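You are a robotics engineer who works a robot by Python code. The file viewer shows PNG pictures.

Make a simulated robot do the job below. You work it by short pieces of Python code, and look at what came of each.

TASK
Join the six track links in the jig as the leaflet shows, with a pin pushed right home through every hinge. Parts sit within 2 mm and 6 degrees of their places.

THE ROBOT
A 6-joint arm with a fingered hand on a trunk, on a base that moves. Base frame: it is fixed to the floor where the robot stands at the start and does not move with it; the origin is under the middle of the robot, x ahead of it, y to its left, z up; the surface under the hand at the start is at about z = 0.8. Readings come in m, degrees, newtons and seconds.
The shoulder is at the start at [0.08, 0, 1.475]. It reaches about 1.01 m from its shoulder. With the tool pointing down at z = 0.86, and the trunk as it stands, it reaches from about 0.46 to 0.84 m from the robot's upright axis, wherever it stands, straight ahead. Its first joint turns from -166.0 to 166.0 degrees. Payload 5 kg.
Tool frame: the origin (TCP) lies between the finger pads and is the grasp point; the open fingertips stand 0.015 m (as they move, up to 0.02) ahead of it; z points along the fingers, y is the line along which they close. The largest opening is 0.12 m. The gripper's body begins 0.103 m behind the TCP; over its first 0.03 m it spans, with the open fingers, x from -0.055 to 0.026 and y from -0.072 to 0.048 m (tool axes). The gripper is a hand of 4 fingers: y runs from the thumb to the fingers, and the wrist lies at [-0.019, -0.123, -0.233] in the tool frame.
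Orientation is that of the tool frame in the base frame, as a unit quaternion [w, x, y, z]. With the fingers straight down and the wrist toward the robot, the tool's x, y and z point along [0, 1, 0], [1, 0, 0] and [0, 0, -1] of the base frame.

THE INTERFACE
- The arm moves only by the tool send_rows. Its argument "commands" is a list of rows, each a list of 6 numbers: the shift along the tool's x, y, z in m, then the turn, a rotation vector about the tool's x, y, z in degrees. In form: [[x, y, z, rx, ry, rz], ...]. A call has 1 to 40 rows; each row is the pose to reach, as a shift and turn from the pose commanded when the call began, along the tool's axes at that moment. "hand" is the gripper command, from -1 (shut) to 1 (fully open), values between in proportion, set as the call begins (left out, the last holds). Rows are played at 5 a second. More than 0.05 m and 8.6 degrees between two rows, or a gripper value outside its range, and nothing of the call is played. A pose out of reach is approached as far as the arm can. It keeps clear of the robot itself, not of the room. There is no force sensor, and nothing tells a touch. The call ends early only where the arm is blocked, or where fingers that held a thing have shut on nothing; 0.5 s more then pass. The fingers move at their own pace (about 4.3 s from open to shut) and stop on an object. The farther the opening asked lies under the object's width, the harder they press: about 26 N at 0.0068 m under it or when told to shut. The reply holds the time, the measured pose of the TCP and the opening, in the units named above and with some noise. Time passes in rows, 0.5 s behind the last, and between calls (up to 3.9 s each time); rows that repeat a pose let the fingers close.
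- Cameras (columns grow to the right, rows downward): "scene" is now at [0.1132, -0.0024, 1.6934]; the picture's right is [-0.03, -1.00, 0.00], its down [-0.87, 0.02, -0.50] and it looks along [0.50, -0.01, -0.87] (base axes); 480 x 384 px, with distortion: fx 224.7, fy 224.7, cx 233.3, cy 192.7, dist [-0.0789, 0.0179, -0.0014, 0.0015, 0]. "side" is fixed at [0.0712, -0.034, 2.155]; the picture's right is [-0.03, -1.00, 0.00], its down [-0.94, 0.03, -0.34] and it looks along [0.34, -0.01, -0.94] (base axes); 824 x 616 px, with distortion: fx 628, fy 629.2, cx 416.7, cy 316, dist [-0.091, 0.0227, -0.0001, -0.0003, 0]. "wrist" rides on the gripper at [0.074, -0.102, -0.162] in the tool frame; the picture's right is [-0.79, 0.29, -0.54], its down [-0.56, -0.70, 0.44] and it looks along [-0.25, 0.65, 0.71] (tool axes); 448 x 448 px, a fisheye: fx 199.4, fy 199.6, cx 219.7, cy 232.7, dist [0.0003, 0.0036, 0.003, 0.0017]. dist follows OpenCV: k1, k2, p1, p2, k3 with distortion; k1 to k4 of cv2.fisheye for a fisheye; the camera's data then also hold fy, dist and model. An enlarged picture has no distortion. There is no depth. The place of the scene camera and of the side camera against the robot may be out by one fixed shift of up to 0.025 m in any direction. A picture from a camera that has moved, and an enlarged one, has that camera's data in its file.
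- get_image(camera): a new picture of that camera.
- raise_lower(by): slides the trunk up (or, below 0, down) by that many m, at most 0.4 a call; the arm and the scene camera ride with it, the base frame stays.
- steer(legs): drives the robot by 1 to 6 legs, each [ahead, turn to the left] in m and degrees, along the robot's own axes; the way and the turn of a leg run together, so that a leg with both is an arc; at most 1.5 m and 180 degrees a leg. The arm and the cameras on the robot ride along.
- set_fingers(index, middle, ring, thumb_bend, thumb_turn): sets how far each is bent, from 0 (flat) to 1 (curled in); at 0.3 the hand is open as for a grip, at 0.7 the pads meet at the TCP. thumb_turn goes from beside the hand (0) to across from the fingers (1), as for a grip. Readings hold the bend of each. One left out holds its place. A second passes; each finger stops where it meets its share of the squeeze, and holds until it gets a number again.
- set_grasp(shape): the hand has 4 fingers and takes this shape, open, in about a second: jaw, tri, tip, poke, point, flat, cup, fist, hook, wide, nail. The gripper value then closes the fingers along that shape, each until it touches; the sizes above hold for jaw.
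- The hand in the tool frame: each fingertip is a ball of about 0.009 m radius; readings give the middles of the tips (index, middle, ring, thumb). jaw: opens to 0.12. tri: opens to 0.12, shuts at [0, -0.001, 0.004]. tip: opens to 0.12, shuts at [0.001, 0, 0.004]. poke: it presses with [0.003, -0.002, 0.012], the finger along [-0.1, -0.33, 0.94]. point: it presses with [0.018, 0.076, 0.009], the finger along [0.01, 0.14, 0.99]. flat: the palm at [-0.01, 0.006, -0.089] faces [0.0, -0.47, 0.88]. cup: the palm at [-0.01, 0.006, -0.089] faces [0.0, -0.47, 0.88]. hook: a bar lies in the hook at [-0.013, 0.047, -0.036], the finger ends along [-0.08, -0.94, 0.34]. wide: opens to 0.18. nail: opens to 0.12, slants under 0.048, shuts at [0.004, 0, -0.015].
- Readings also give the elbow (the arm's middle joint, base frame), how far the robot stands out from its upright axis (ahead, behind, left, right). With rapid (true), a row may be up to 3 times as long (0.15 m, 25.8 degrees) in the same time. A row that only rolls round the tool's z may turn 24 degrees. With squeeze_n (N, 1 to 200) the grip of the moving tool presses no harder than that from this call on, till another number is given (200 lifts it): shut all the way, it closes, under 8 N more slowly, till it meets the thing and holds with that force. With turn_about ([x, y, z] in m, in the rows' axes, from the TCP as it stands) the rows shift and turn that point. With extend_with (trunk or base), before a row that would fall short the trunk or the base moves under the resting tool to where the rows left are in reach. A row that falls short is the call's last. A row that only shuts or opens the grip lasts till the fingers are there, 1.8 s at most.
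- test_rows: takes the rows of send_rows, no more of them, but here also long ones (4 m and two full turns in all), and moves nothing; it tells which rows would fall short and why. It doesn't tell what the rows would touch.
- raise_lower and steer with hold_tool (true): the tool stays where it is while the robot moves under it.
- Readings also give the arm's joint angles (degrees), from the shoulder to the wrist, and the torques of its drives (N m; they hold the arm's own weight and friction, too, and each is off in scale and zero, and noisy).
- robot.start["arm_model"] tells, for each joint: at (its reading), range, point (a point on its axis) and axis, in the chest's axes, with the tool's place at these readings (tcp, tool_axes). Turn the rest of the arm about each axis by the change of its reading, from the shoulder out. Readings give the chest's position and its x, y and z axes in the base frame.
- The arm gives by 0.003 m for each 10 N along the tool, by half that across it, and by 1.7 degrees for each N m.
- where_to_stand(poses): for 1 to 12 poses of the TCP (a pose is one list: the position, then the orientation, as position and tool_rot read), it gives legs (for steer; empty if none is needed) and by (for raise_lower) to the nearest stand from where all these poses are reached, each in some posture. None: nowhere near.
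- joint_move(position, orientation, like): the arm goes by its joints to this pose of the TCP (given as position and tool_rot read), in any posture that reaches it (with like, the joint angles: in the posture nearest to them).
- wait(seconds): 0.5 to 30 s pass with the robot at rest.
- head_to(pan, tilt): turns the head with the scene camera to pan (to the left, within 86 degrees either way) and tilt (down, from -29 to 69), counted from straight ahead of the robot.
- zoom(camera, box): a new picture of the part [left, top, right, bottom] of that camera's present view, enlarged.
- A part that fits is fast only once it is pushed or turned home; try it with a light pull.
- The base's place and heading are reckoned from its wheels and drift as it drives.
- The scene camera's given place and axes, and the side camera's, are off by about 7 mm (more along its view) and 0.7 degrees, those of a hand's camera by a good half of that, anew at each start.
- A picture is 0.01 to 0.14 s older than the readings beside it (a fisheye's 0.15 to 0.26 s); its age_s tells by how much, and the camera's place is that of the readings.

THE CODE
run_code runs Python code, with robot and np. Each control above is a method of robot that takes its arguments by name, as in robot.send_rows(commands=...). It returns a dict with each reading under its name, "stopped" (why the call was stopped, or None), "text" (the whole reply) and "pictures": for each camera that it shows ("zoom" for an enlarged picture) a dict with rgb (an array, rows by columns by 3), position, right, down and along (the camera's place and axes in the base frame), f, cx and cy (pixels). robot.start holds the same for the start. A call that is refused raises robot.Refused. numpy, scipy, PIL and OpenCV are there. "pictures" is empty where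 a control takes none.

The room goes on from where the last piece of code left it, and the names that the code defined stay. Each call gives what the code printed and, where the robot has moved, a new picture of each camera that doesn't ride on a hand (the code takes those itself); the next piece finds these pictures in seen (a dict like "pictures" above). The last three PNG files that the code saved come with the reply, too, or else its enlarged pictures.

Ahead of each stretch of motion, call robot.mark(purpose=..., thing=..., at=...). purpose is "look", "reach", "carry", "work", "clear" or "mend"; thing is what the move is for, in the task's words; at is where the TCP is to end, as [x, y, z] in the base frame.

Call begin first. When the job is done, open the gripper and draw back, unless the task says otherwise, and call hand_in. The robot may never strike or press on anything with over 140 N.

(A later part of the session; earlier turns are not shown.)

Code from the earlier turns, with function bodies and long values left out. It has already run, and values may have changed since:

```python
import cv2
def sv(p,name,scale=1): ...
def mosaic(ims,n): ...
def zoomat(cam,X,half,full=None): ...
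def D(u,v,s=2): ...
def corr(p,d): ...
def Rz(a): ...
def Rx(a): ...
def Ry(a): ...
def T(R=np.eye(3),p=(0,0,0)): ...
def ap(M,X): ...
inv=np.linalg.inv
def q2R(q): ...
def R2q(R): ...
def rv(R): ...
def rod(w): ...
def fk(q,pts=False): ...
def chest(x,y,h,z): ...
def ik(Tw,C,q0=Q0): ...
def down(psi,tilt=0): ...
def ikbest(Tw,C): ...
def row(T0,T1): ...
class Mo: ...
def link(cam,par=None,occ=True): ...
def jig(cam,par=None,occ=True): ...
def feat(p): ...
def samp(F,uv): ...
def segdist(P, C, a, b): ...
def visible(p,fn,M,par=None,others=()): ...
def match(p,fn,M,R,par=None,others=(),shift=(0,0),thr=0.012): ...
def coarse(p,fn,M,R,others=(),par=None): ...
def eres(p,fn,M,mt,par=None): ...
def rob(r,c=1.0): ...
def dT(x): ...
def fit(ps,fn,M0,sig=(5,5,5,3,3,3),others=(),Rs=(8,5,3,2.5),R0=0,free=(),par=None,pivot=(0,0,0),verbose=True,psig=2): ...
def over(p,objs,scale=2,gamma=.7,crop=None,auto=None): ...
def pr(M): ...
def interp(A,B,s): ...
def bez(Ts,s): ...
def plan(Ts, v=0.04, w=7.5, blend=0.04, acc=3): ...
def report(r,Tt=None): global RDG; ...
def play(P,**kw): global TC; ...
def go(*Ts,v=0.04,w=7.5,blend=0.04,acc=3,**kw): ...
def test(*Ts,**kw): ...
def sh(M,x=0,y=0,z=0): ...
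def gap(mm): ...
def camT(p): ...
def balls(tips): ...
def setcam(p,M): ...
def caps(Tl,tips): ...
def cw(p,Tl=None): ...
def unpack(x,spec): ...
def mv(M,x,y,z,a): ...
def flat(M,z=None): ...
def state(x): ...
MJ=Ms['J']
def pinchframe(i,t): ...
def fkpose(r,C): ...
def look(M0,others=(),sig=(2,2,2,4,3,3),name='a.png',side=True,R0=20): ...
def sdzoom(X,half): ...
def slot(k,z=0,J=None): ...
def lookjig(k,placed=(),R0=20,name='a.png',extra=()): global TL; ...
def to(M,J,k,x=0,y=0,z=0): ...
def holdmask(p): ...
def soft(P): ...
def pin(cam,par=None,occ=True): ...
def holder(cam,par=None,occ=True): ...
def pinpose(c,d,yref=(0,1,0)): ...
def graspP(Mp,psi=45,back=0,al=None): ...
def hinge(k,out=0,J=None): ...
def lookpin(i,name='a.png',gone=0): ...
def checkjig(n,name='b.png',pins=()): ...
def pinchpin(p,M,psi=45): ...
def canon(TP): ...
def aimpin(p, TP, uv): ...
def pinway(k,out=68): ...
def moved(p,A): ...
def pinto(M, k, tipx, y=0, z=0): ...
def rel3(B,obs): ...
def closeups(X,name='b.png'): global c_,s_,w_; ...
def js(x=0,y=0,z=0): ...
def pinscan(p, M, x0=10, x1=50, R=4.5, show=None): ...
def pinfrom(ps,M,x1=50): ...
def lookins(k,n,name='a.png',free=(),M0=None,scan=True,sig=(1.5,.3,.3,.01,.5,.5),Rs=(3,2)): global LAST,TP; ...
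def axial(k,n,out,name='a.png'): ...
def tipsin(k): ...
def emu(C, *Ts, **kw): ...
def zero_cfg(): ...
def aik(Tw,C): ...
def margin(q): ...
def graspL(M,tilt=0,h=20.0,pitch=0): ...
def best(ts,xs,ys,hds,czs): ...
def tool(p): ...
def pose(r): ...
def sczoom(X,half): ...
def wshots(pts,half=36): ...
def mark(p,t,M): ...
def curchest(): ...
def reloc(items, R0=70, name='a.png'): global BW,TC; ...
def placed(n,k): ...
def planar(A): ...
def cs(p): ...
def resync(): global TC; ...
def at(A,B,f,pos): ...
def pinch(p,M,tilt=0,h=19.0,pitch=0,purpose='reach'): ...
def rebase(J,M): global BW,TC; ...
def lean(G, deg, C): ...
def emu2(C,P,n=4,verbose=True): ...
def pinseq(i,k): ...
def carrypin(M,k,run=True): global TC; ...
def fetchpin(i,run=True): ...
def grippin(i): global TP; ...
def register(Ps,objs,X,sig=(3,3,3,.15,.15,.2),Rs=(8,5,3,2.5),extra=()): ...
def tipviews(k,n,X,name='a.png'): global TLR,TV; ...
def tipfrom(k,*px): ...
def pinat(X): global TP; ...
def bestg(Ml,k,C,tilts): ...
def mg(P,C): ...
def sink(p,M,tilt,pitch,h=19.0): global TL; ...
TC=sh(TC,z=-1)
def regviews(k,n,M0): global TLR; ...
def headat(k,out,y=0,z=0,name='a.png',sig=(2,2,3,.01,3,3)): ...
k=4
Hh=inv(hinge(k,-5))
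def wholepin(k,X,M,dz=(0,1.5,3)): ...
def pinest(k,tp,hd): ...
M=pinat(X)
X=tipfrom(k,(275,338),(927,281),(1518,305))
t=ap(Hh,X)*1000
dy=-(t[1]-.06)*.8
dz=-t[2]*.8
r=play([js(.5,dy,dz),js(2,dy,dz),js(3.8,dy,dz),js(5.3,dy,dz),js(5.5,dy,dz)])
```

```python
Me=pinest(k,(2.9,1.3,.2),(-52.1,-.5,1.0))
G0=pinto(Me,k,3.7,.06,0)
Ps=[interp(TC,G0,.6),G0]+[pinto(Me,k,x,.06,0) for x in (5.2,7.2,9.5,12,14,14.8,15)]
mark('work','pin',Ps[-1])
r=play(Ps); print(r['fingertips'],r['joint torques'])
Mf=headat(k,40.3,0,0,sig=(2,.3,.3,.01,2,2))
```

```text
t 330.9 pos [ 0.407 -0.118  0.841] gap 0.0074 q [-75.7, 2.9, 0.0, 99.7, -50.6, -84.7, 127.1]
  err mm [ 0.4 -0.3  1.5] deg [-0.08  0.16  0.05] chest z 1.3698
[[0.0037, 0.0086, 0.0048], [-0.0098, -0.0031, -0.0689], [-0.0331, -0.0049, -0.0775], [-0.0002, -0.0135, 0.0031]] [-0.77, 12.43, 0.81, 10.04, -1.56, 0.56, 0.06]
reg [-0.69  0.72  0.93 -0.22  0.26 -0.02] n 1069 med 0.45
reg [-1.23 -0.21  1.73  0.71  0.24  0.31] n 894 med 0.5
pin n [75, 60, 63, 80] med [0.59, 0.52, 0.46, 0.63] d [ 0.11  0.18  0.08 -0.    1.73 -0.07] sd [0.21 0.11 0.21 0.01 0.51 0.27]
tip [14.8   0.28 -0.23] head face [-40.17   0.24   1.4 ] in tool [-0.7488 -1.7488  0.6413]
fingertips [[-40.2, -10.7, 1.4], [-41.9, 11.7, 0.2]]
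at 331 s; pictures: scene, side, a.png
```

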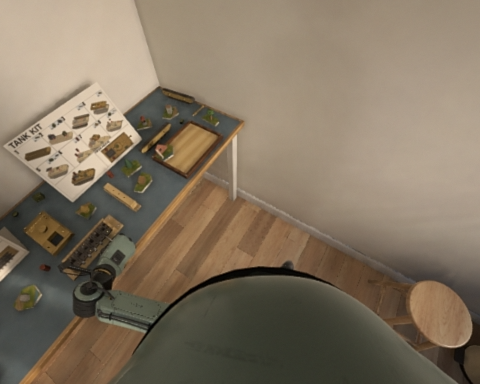

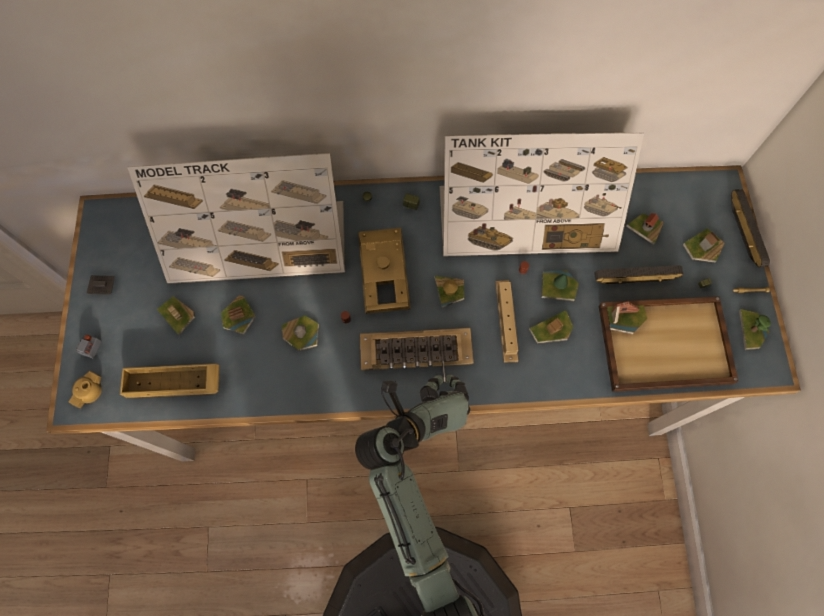

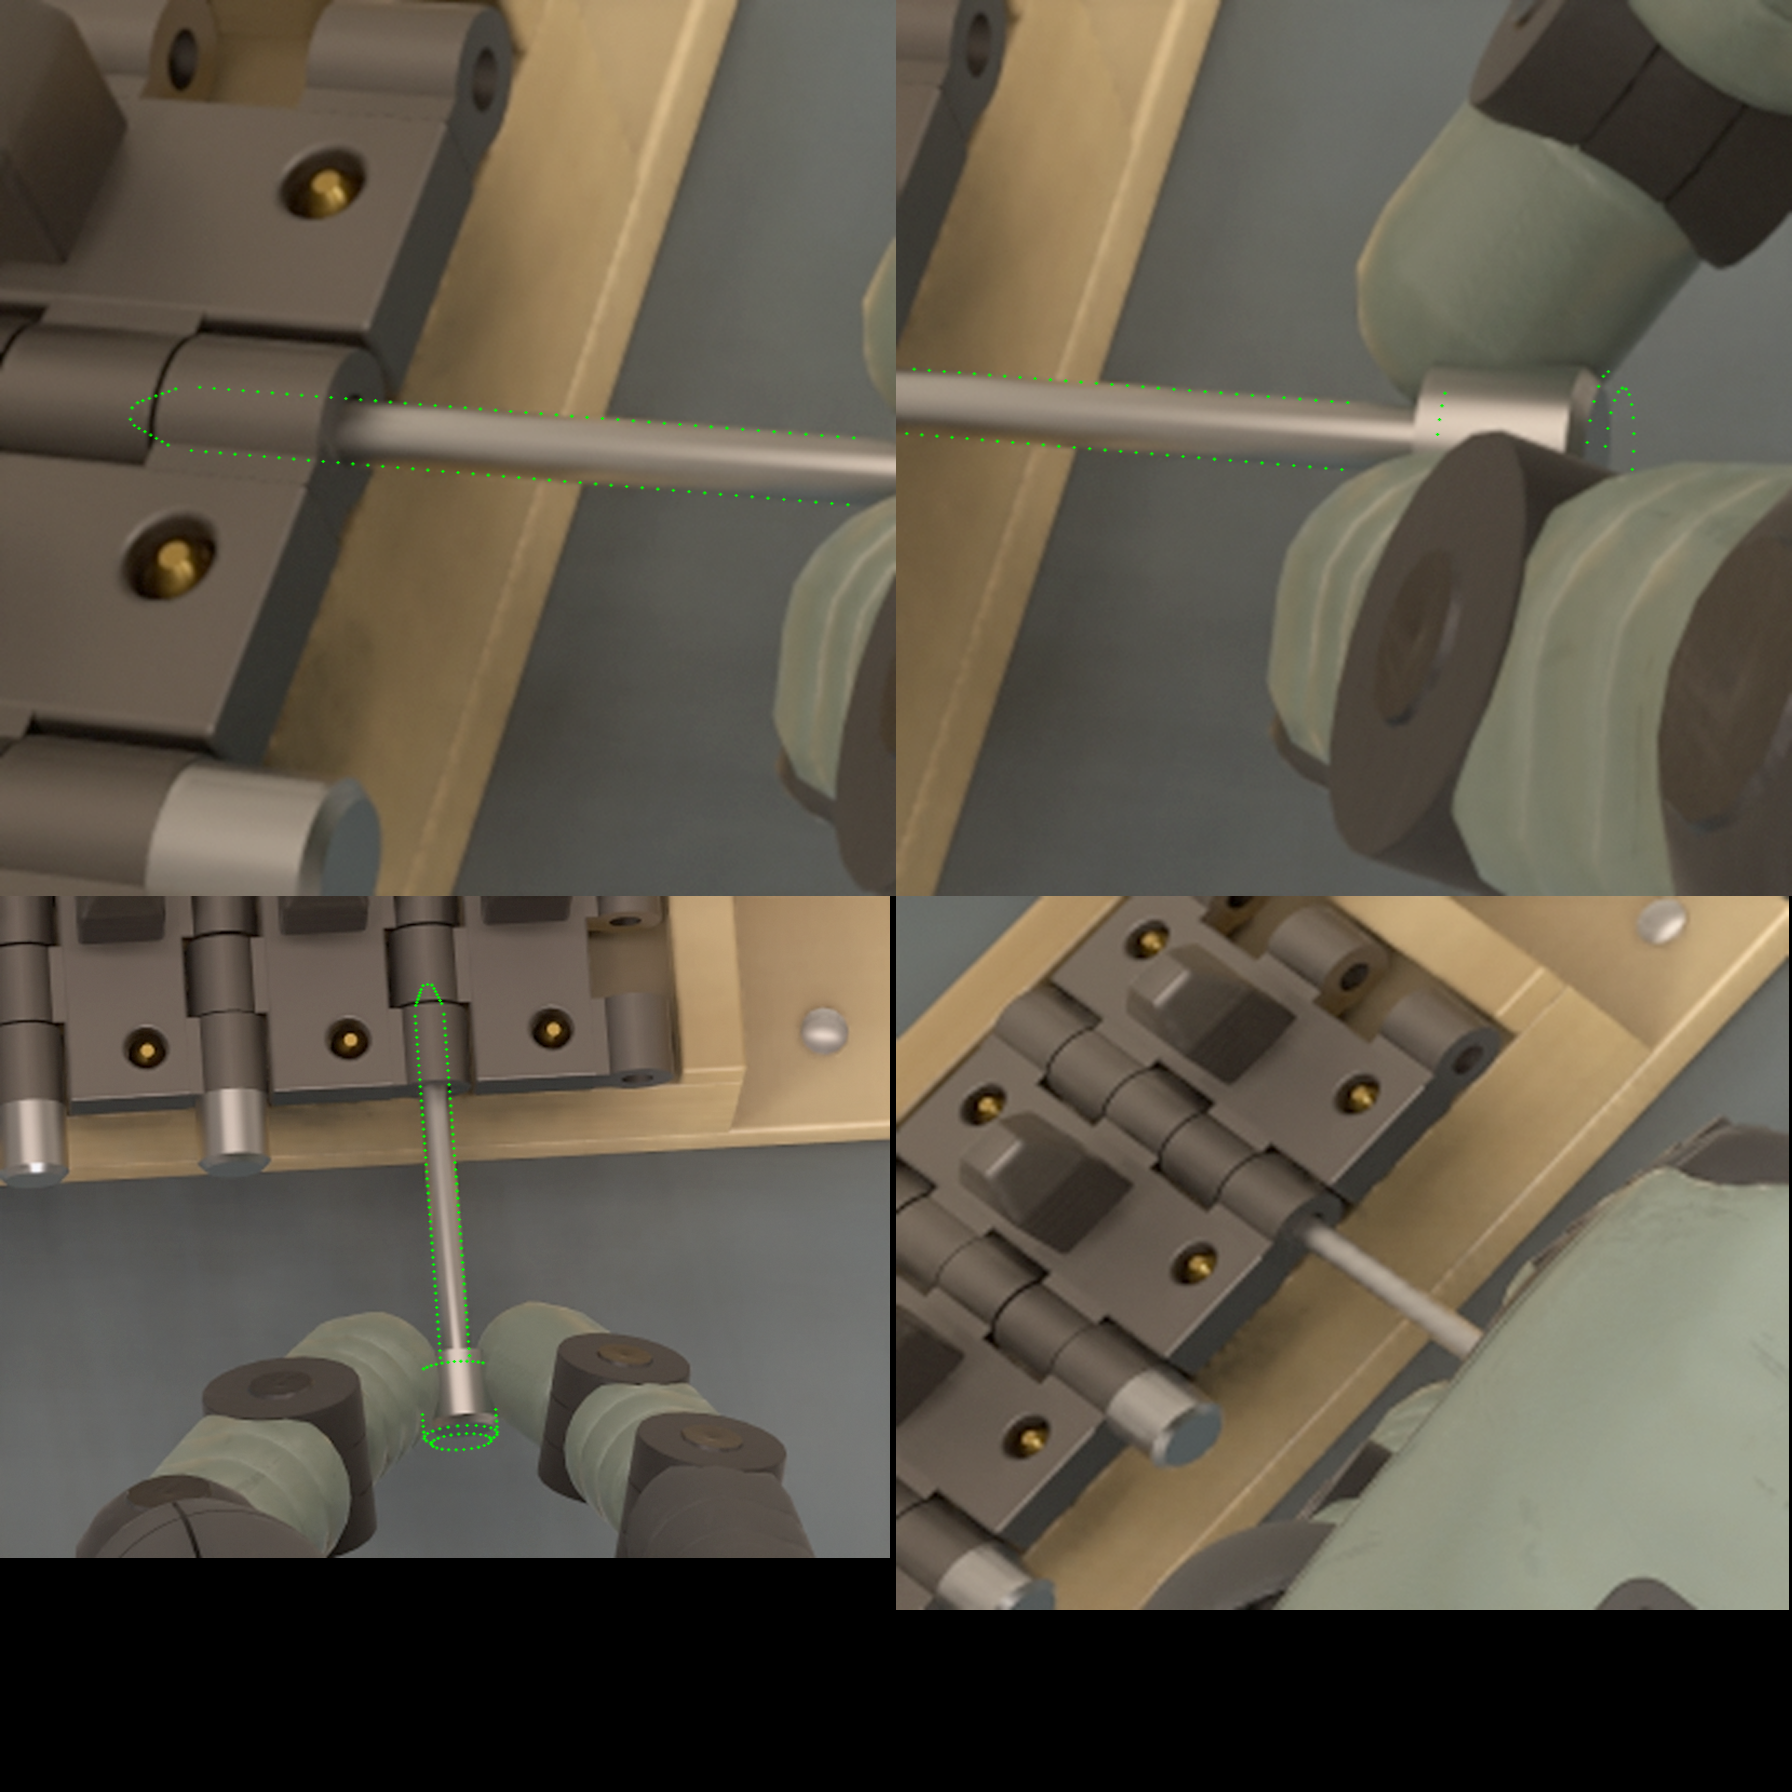

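```python
mark('work','pin',js(23,.2,-.3))
r=play([js(x,.2,-.3) for x in (2,5,8.5,12,15.5,19,21.8,22.9,23)]); print(r['fingertips'],r['joint torques'])
s,JS,N=checkjig(6,'d.png',[0,1,2,3]); LN=[MJ@inv(JS)@m for m in N]
import os; os.remove('d.png')
Mf=headat(k,15.6,0,0,sig=(2,.3,.3,.01,.5,.5))
```

```text
t 332.8 pos [ 0.4307 -0.1179  0.8388] gap 0.0066 q [-74.6, 5.8, 0.0, 96.1, -50.3, -83.5, 126.9]
  err mm [ 1.1 -0.7 -0.4] deg [-0.08  0.16  0.05] chest z 1.3698
[[0.0037, 0.0086, 0.0048], [-0.0098, -0.0031, -0.0689], [-0.0331, -0.0049, -0.0775], [-0.0002, -0.0135, 0.0031]] [-0.57, 14.93, 1.02, 10.4, -1.47, 0.38, -0.04]
link 1 p [ 0.08  0.22 -0.  ] rpy [ 0.06  0.02 -0.17]
link 2 p [ 0.06  0.18 -0.  ] rpy [-0.04  0.09 -0.25]
link 3 p [ 0.06  0.26 -0.  ] rpy [-0.08  0.07 -0.2 ]
link 4 p [ 0.08  0.2  -0.  ] rpy [-0.18  0.04  0.08]
link 5 p [-0.1   0.33 -0.  ] rpy [-0.03  0.11 -0.08]
link 6 p [-0.12  0.25 -0.  ] rpy [-0.11  0.09 -0.04]
reg [-0.11  0.33  0.02 -0.31 -0.01 -0.02] n 1003 med 0.31
reg [-0.42  0.03  0.66  0.03  0.13 -0.12] n 862 med 0.38
pin n [28, 29, 29, 70] med [0.36, 0.34, 0.59, 0.73] d [ 0.19  0.26 -0.21  0.   -0.1  -0.06] sd [0.12 0.11 0.17 0.01 0.47 0.37]
tip [39.58  0.99 -0.06] head face [-15.42   0.35  -0.24] in tool [ 0.9955 -1.9454  2.8107]
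fingertips [[-18.2, -10.5, 0.0], [-19.9, 11.9, -1.2]]
at 333 s; pictures: scene, side, a.png
```

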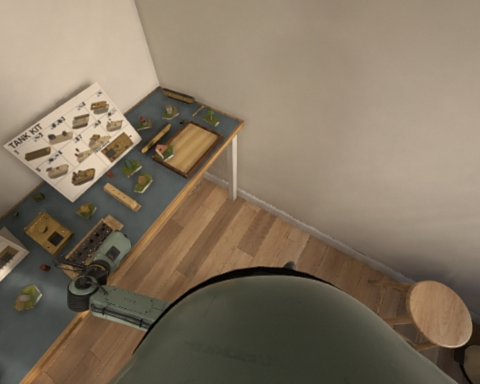

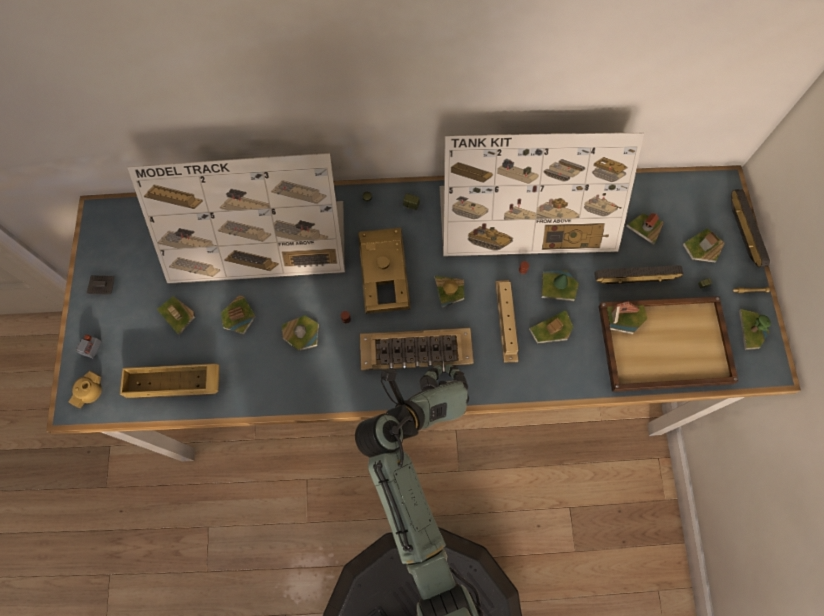

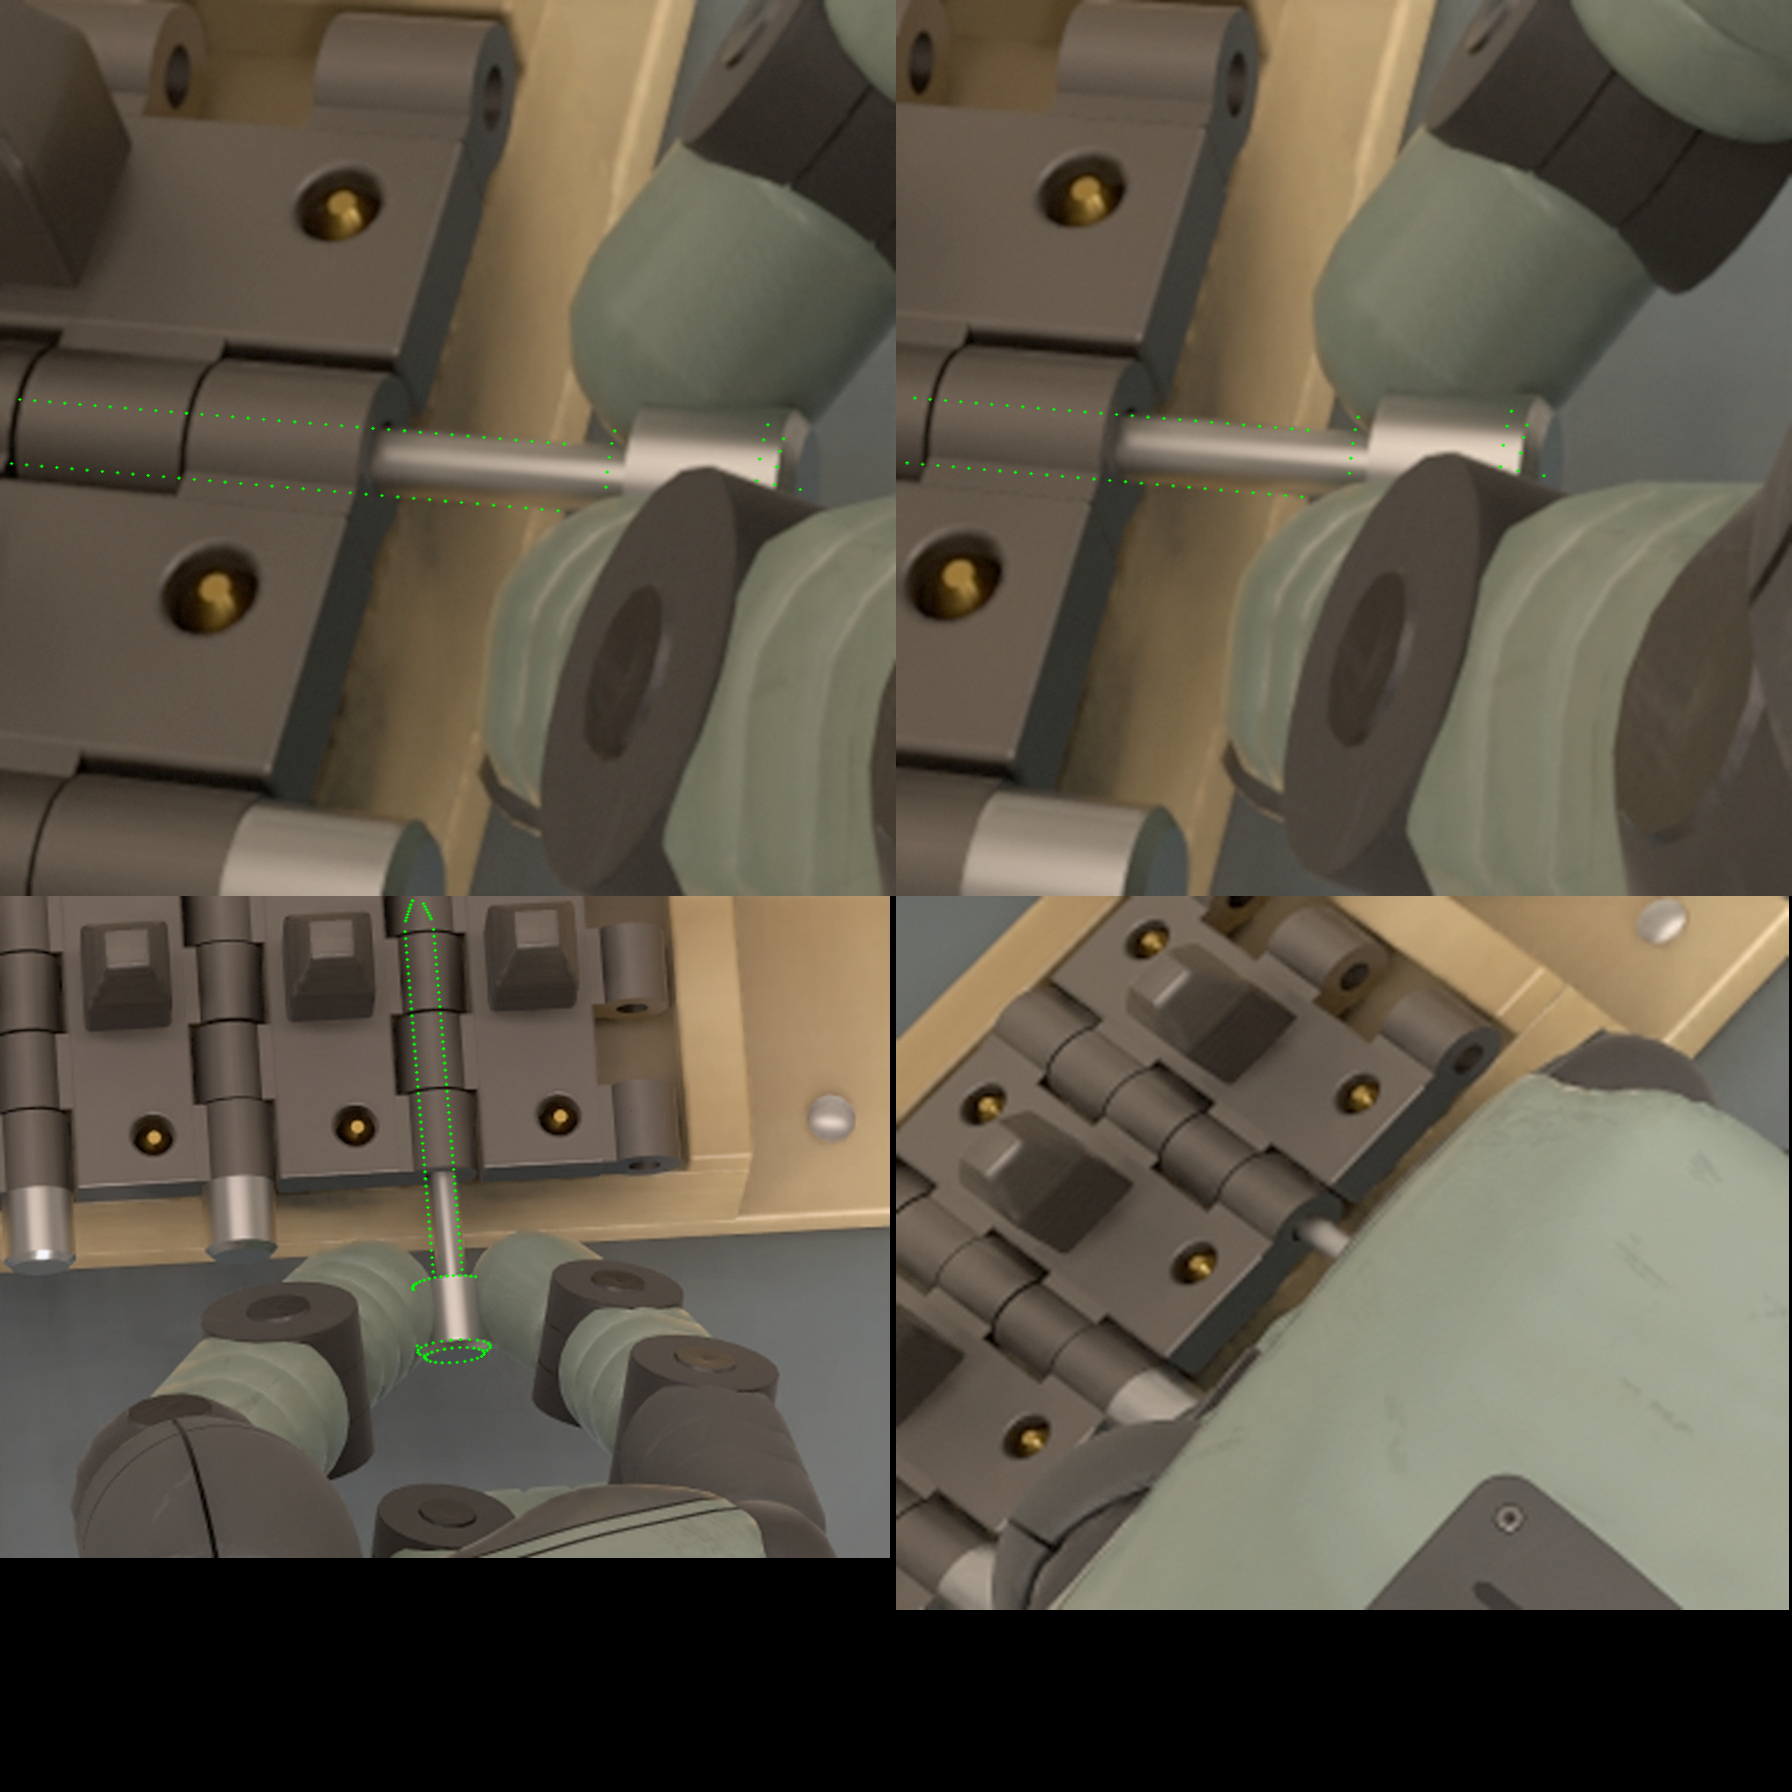

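```python
mark('work','pin',js(-19,-.6,-.3))
play([TC],hand=gap(17))
go(js(-19,-.6,-.3),v=.012,acc=1)
r=play([TC],hand=-1); print(r['fingertips'],r['joint torques'])
axial(k,6,15.5); print(tipsin(k))
closeups(ap(hinge(k,-5),[-.019,0,0]))
```

```text
t 334.5 pos [ 0.4307 -0.1178  0.839 ] gap 0.0169 q [-74.6, 5.8, 0.0, 96.1, -50.3, -83.4, 126.9]
  err mm [ 1.1 -0.6 -0.2] deg [-0.04  0.16 -0.06] chest z 1.3698
t 335.4 pos [ 0.4102 -0.1188  0.8406] gap 0.0176 q [-75.4, 3.3, 0.0, 99.1, -50.5, -84.3, 127.1]
  err mm [-0.4 -0.8  1.7] deg [-0.19  0.02  0.01] chest z 1.3698
t 336.7 pos [ 0.4103 -0.1187  0.8406] gap 0.0000 q [-75.4, 3.3, 0.0, 99.1, -50.5, -84.3, 127.0]
  err mm [-0.3 -0.7  1.7] deg [-0.04  0.16 -0.06] chest z 1.3698
[[0.0034, 0.006, 0.0049], [-0.0115, -0.0043, -0.0559], [-0.0335, -0.0082, -0.0657], [0.0006, -0.0104, 0.0033]] [-0.61, 13.21, 0.9, 10.47, -1.6, 0.32, 0.04]
jig n [117, 95] med [0.38, 0.26] d [-1.    0.83  0.3   0.02  0.   -0.01] sd [0.21 0.28 0.33 0.13 0.12 0.1 ]
pin n [94, 105] med [0.48, 0.46] d [ 0.13 -0.14  0.1   0.    0.02  0.1 ] sd [0.11 0.1  0.2  0.01 0.29 0.28]
bore [-0.21  0.15  0.7 ] link p [-0.24  0.16  0.53] rpy [-0.13  0.28  0.05]
tip [39.63 -0.03  0.07] head face [-15.37  -0.13   0.09] | in tool [ 0.24 -0.99  3.39] [ 0.7439 -0.0883  0.6625] | tool-cmd [ 1.17 -1.57 -0.14]
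[[-35.4, -9.2, -0.8], [-36.9, 7.4, -1.4]]
at 337 s; pictures: scene, side, a.png, b.png
```

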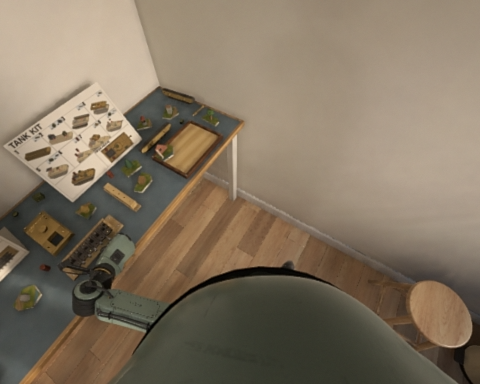

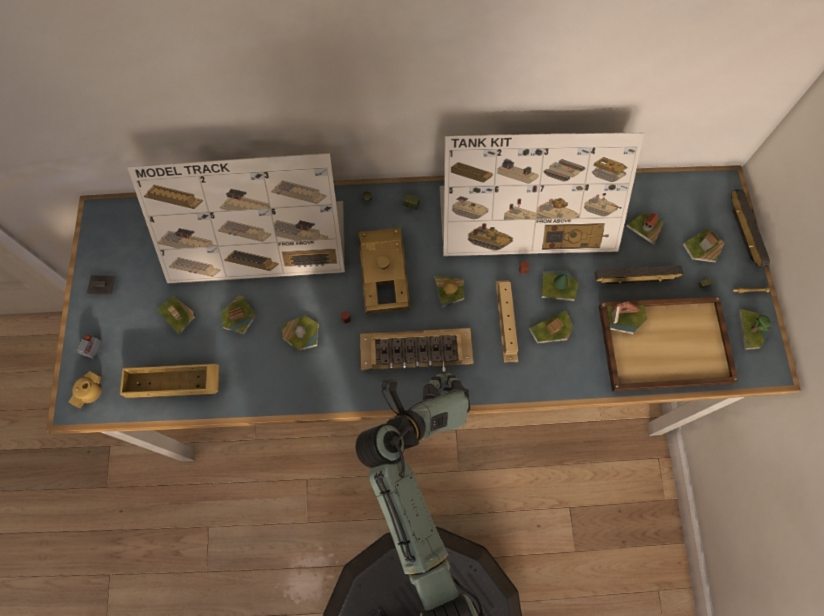

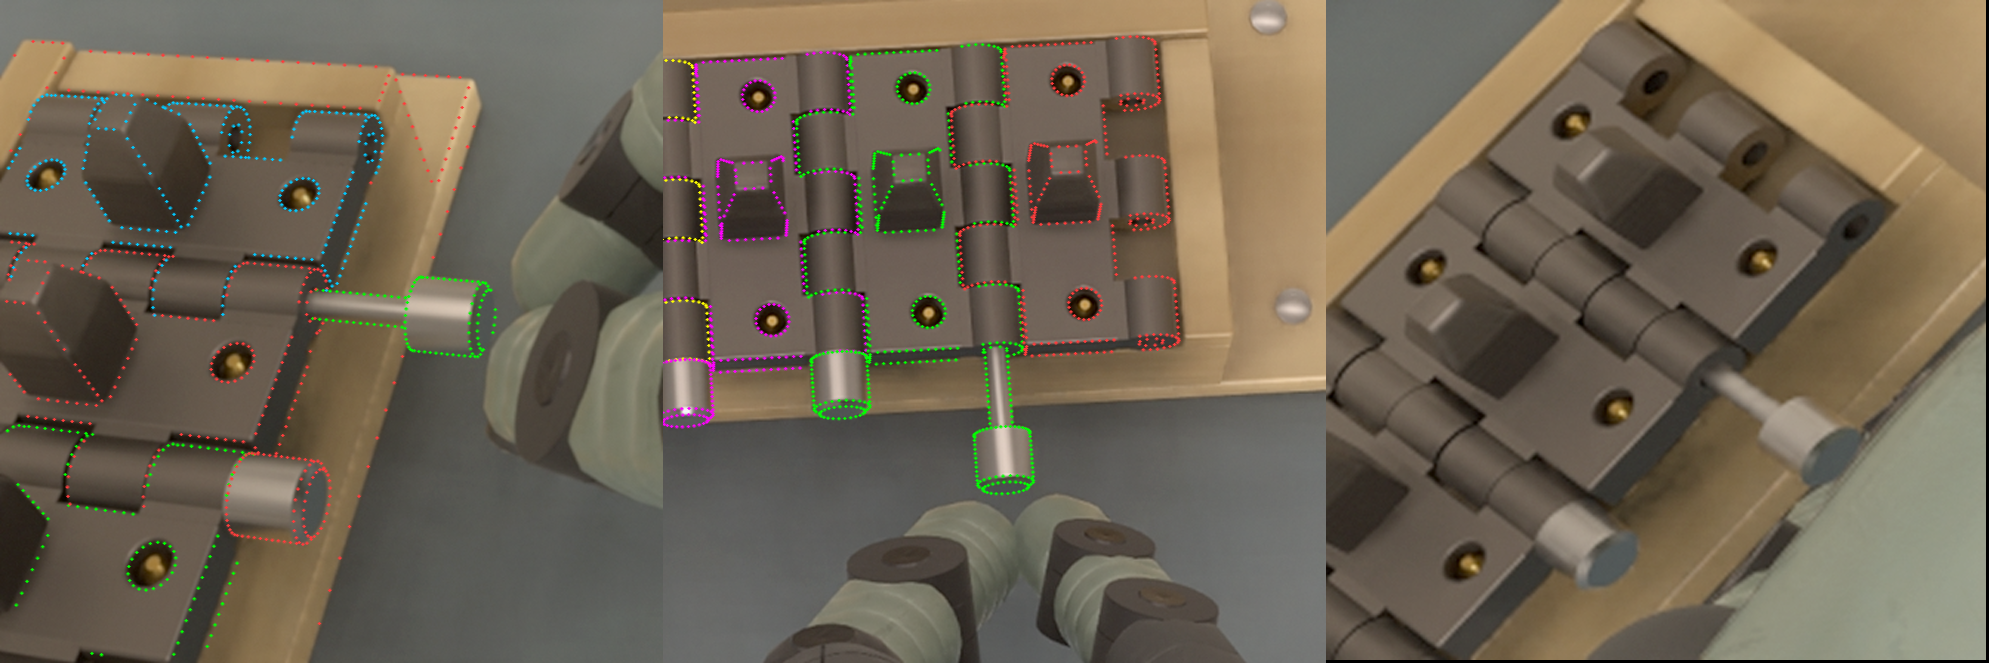

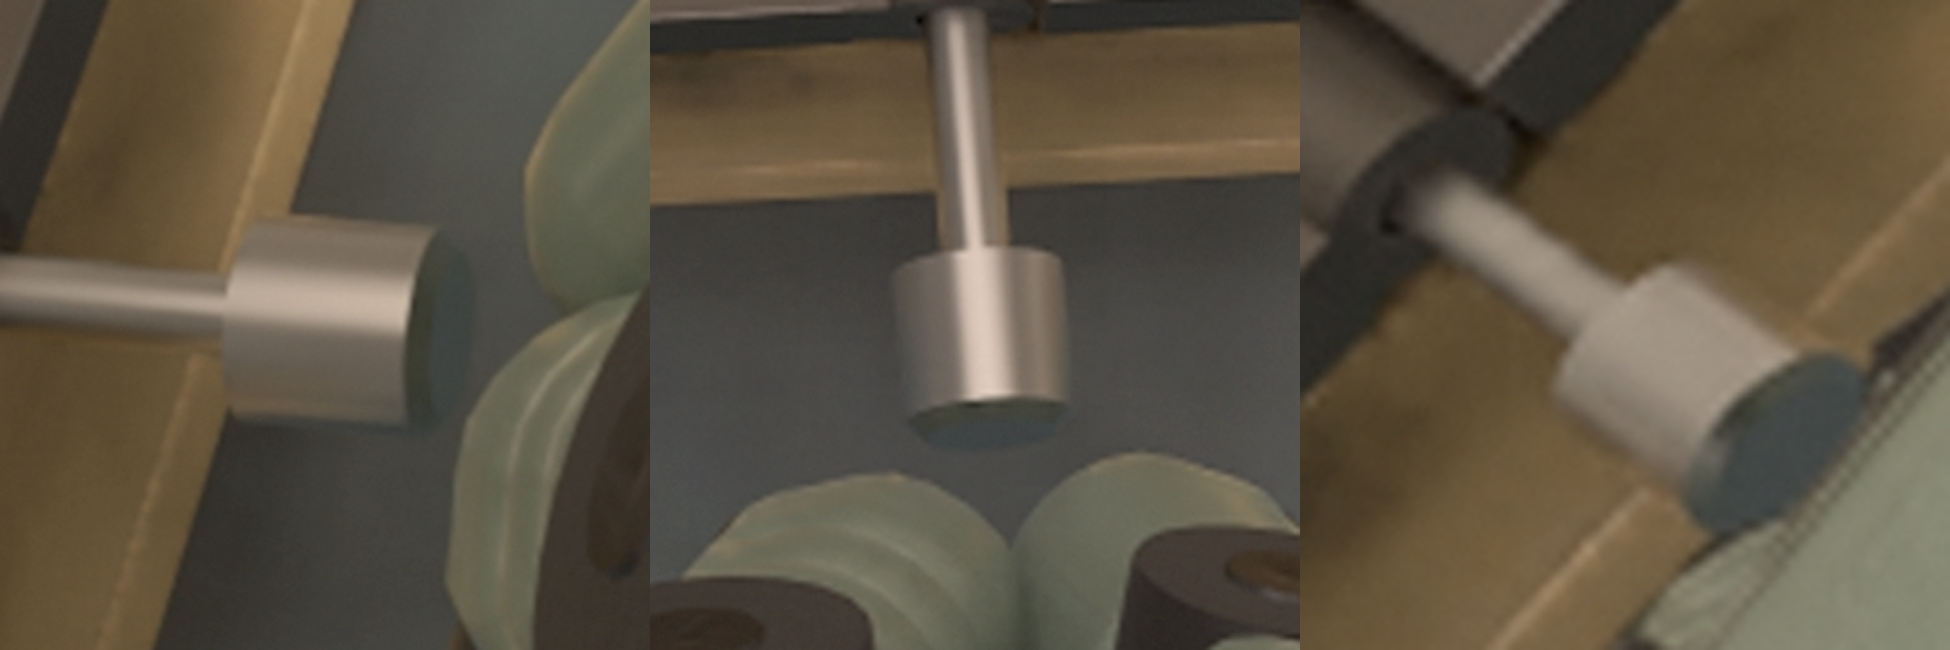

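```python
mark('work','pin',js(25,1.0,.5))
r=play([js(x,1.0,.5) for x in (2,5,8.5,12,15.5,18.3,20.6,22.4,24,24.9,25)]); print(r['fingertips'],r['joint torques'])
axial(k,6,0.2); print(tipsin(k))
closeups(ap(hinge(k,-5),[-.003,0,0]))
```

```text
t 339.4 pos [ 0.4317 -0.1168  0.8411] gap 0.0000 q [-74.5, 6.3, 0.0, 95.4, -50.3, -83.5, 126.9]
  err mm [-3.9 -0.1  1.7] deg [-0.14  0.27 -0.1 ] chest z 1.3707
[[0.0034, 0.006, 0.0049], [-0.0108, -0.0041, -0.0623], [-0.0333, -0.0071, -0.0707], [-0.0005, -0.0073, 0.0029]] [-0.7, 18.33, 1.2, 10.52, -1.47, 2.1, 0.1]
jig n [77, 67] med [0.44, 0.16] d [-1.07  2.75  0.27  0.04  0.02 -0.06] sd [0.21 0.32 0.36 0.14 0.14 0.12]
pin n [30, 53] med [0.51, 0.5] d [ 0.73 -0.17  0.22 -0.   -0.01 -0.02] sd [0.15 0.14 0.25 0.01 0.3  0.3 ]
bore [ 0.11 -0.49  0.93] link p [-0.12 -0.11  0.69] rpy [0.14 0.56 0.75]
tip [55.53 -0.19  0.24] head face [ 0.53 -0.17  0.22] | in tool [ 0.24 -0.99  3.39] [ 0.7439 -0.0883  0.6625] | tool-cmd [-2.81 -2.43 -0.65]
[[-14.4, -9.0, -0.8], [-17.3, 4.7, -1.8]]
at 339 s; pictures: scene, side, a.png, b.png
```

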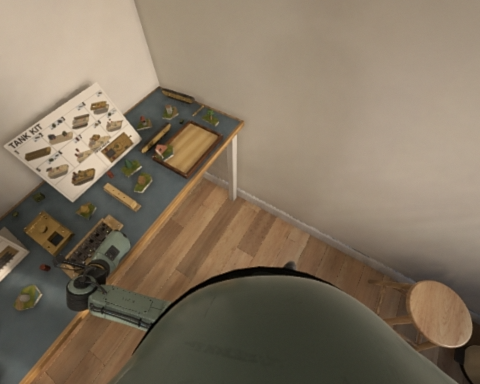

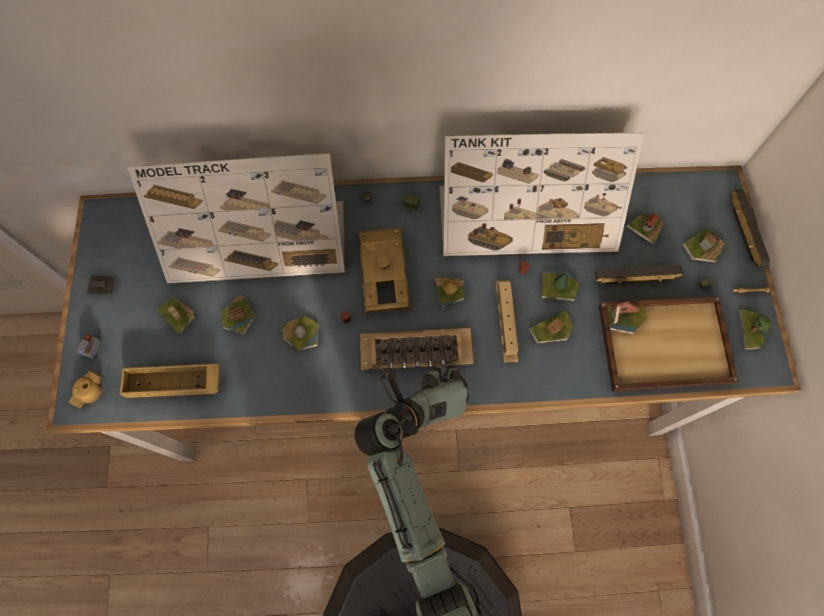

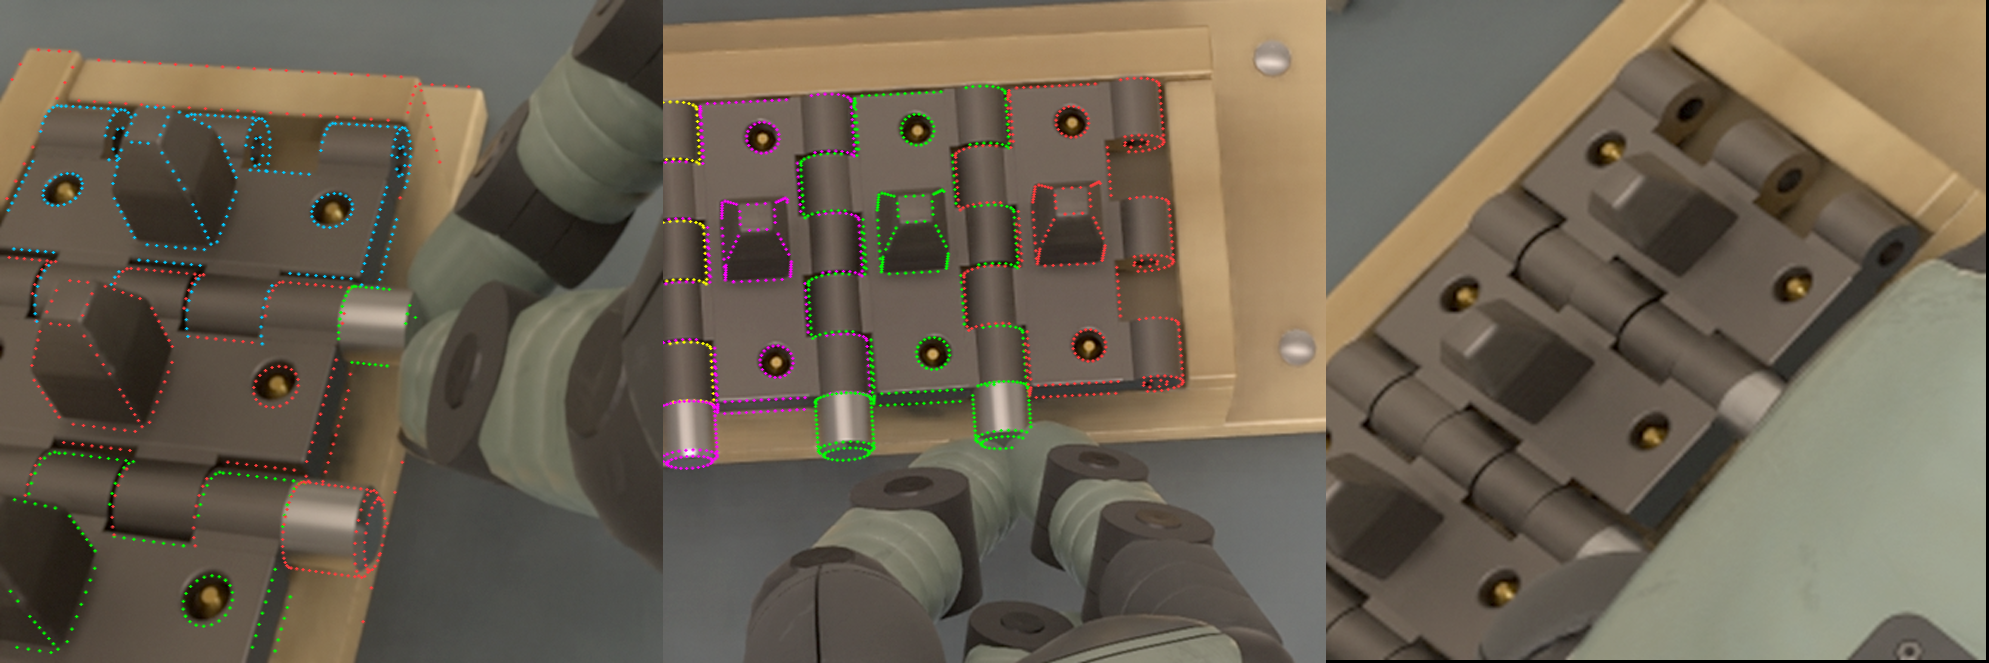

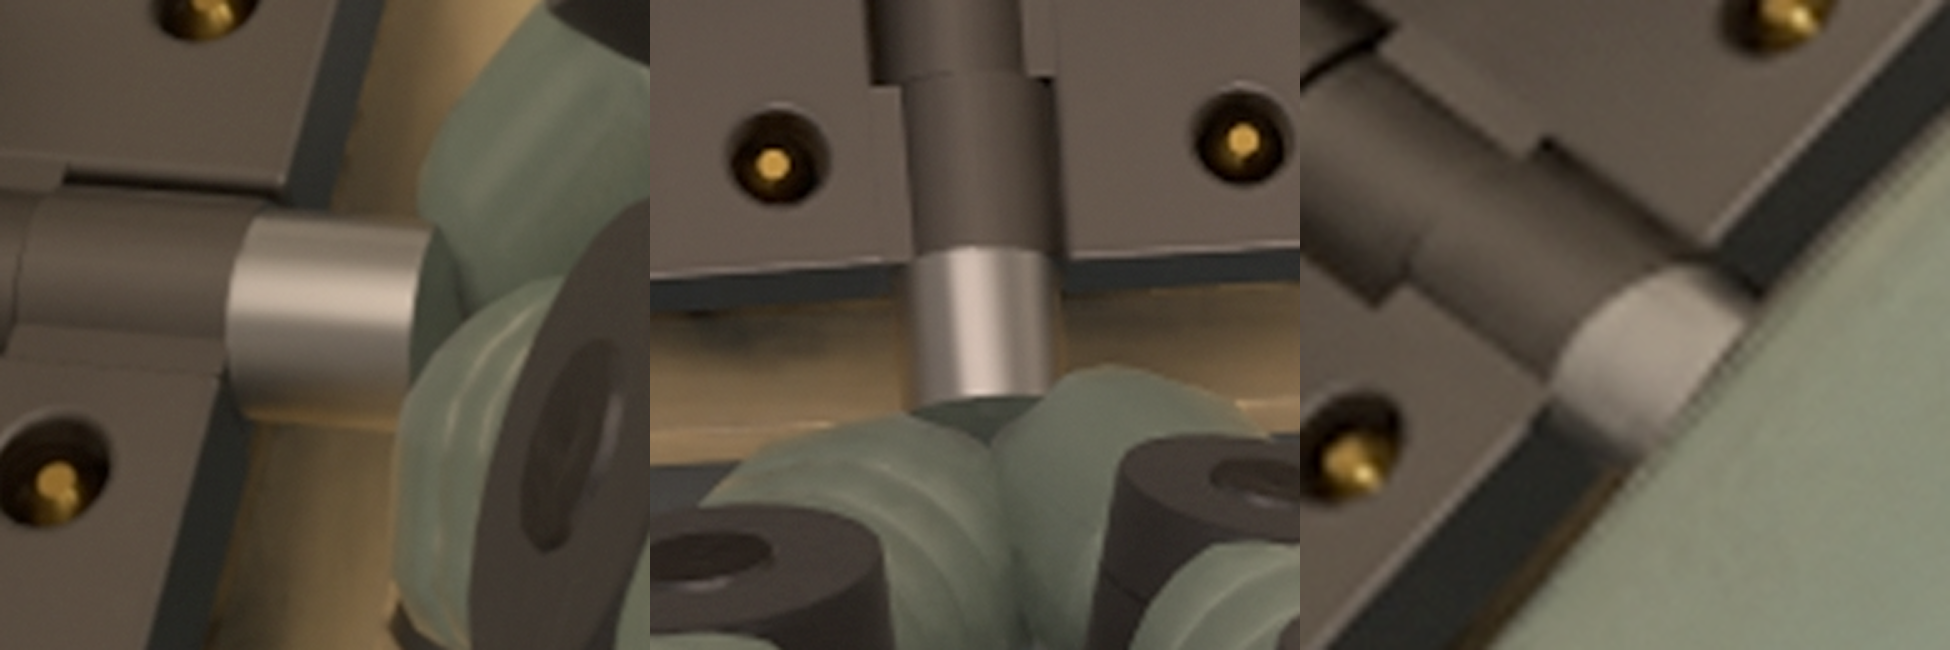

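```python
def allpins(name='d.png'):
    s,Js,N=checkjig(6,name,[0,1,2,3,4]); ims=[]
    for j in range(5):
        z=sdzoom(hinge(j,-5)[:3,3]+[.004,0,0],12)
        oth=[(jig,Js)]+[(link,m) for m in N]
        Q=fit(z,pin,hinge(j,0,Js),(2,.3,.05,.01,.1,.1),others=oth,Rs=(9,5,3),verbose=False)
        f=ap(inv(N[j])@Q,[.005,0,0])*1000
        print('pin',j+1,'from its place',((inv(hinge(j,0,Js))@Q)[:3,3]*1000).round(2),'gap to knuckle',round(-28-f[0],2))
        ims.append(over(z,[],1.5,.8,auto=(hinge(j,-5)[:3,3],130)))
    sv(mosaic(ims,5),'b.png')
allpins()
z=robot.zoom(camera='side',box=[125,150,350,290])['pictures']['zoom']
sv(cv2.resize(z['rgb'],None,fx=2,fy=2,interpolation=cv2.INTER_CUBIC),'a.png')
```

```text
link 1 p [ 0.08  0.22 -0.  ] rpy [ 0.07 -0.01 -0.17]
link 2 p [ 0.05  0.18 -0.  ] rpy [-0.04  0.12 -0.26]
link 3 p [ 0.06  0.26 -0.  ] rpy [-0.07  0.06 -0.18]
link 4 p [ 0.05  0.2  -0.  ] rpy [-0.15  0.05  0.1 ]
link 5 p [ 0.11 -0.05 -0.  ] rpy [-0.12  0.06  0.94]
link 6 p [-0.1   0.19 -0.  ] rpy [-0.05  0.06  0.17]
pin 1 from its place [0.13 0.61 0.  ] gap to knuckle -0.09
pin 2 from its place [0.07 0.03 0.  ] gap to knuckle -0.07
pin 3 from its place [ 0.09  0.13 -0.  ] gap to knuckle -0.07
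pin 4 from its place [ 0.1 -0.   0. ] gap to knuckle -0.02
pin 5 from its place [ 0.41 -0.12  0.  ] gap to knuckle -0.07
at 339 s; pictures: d.png, b.png, a.png
```

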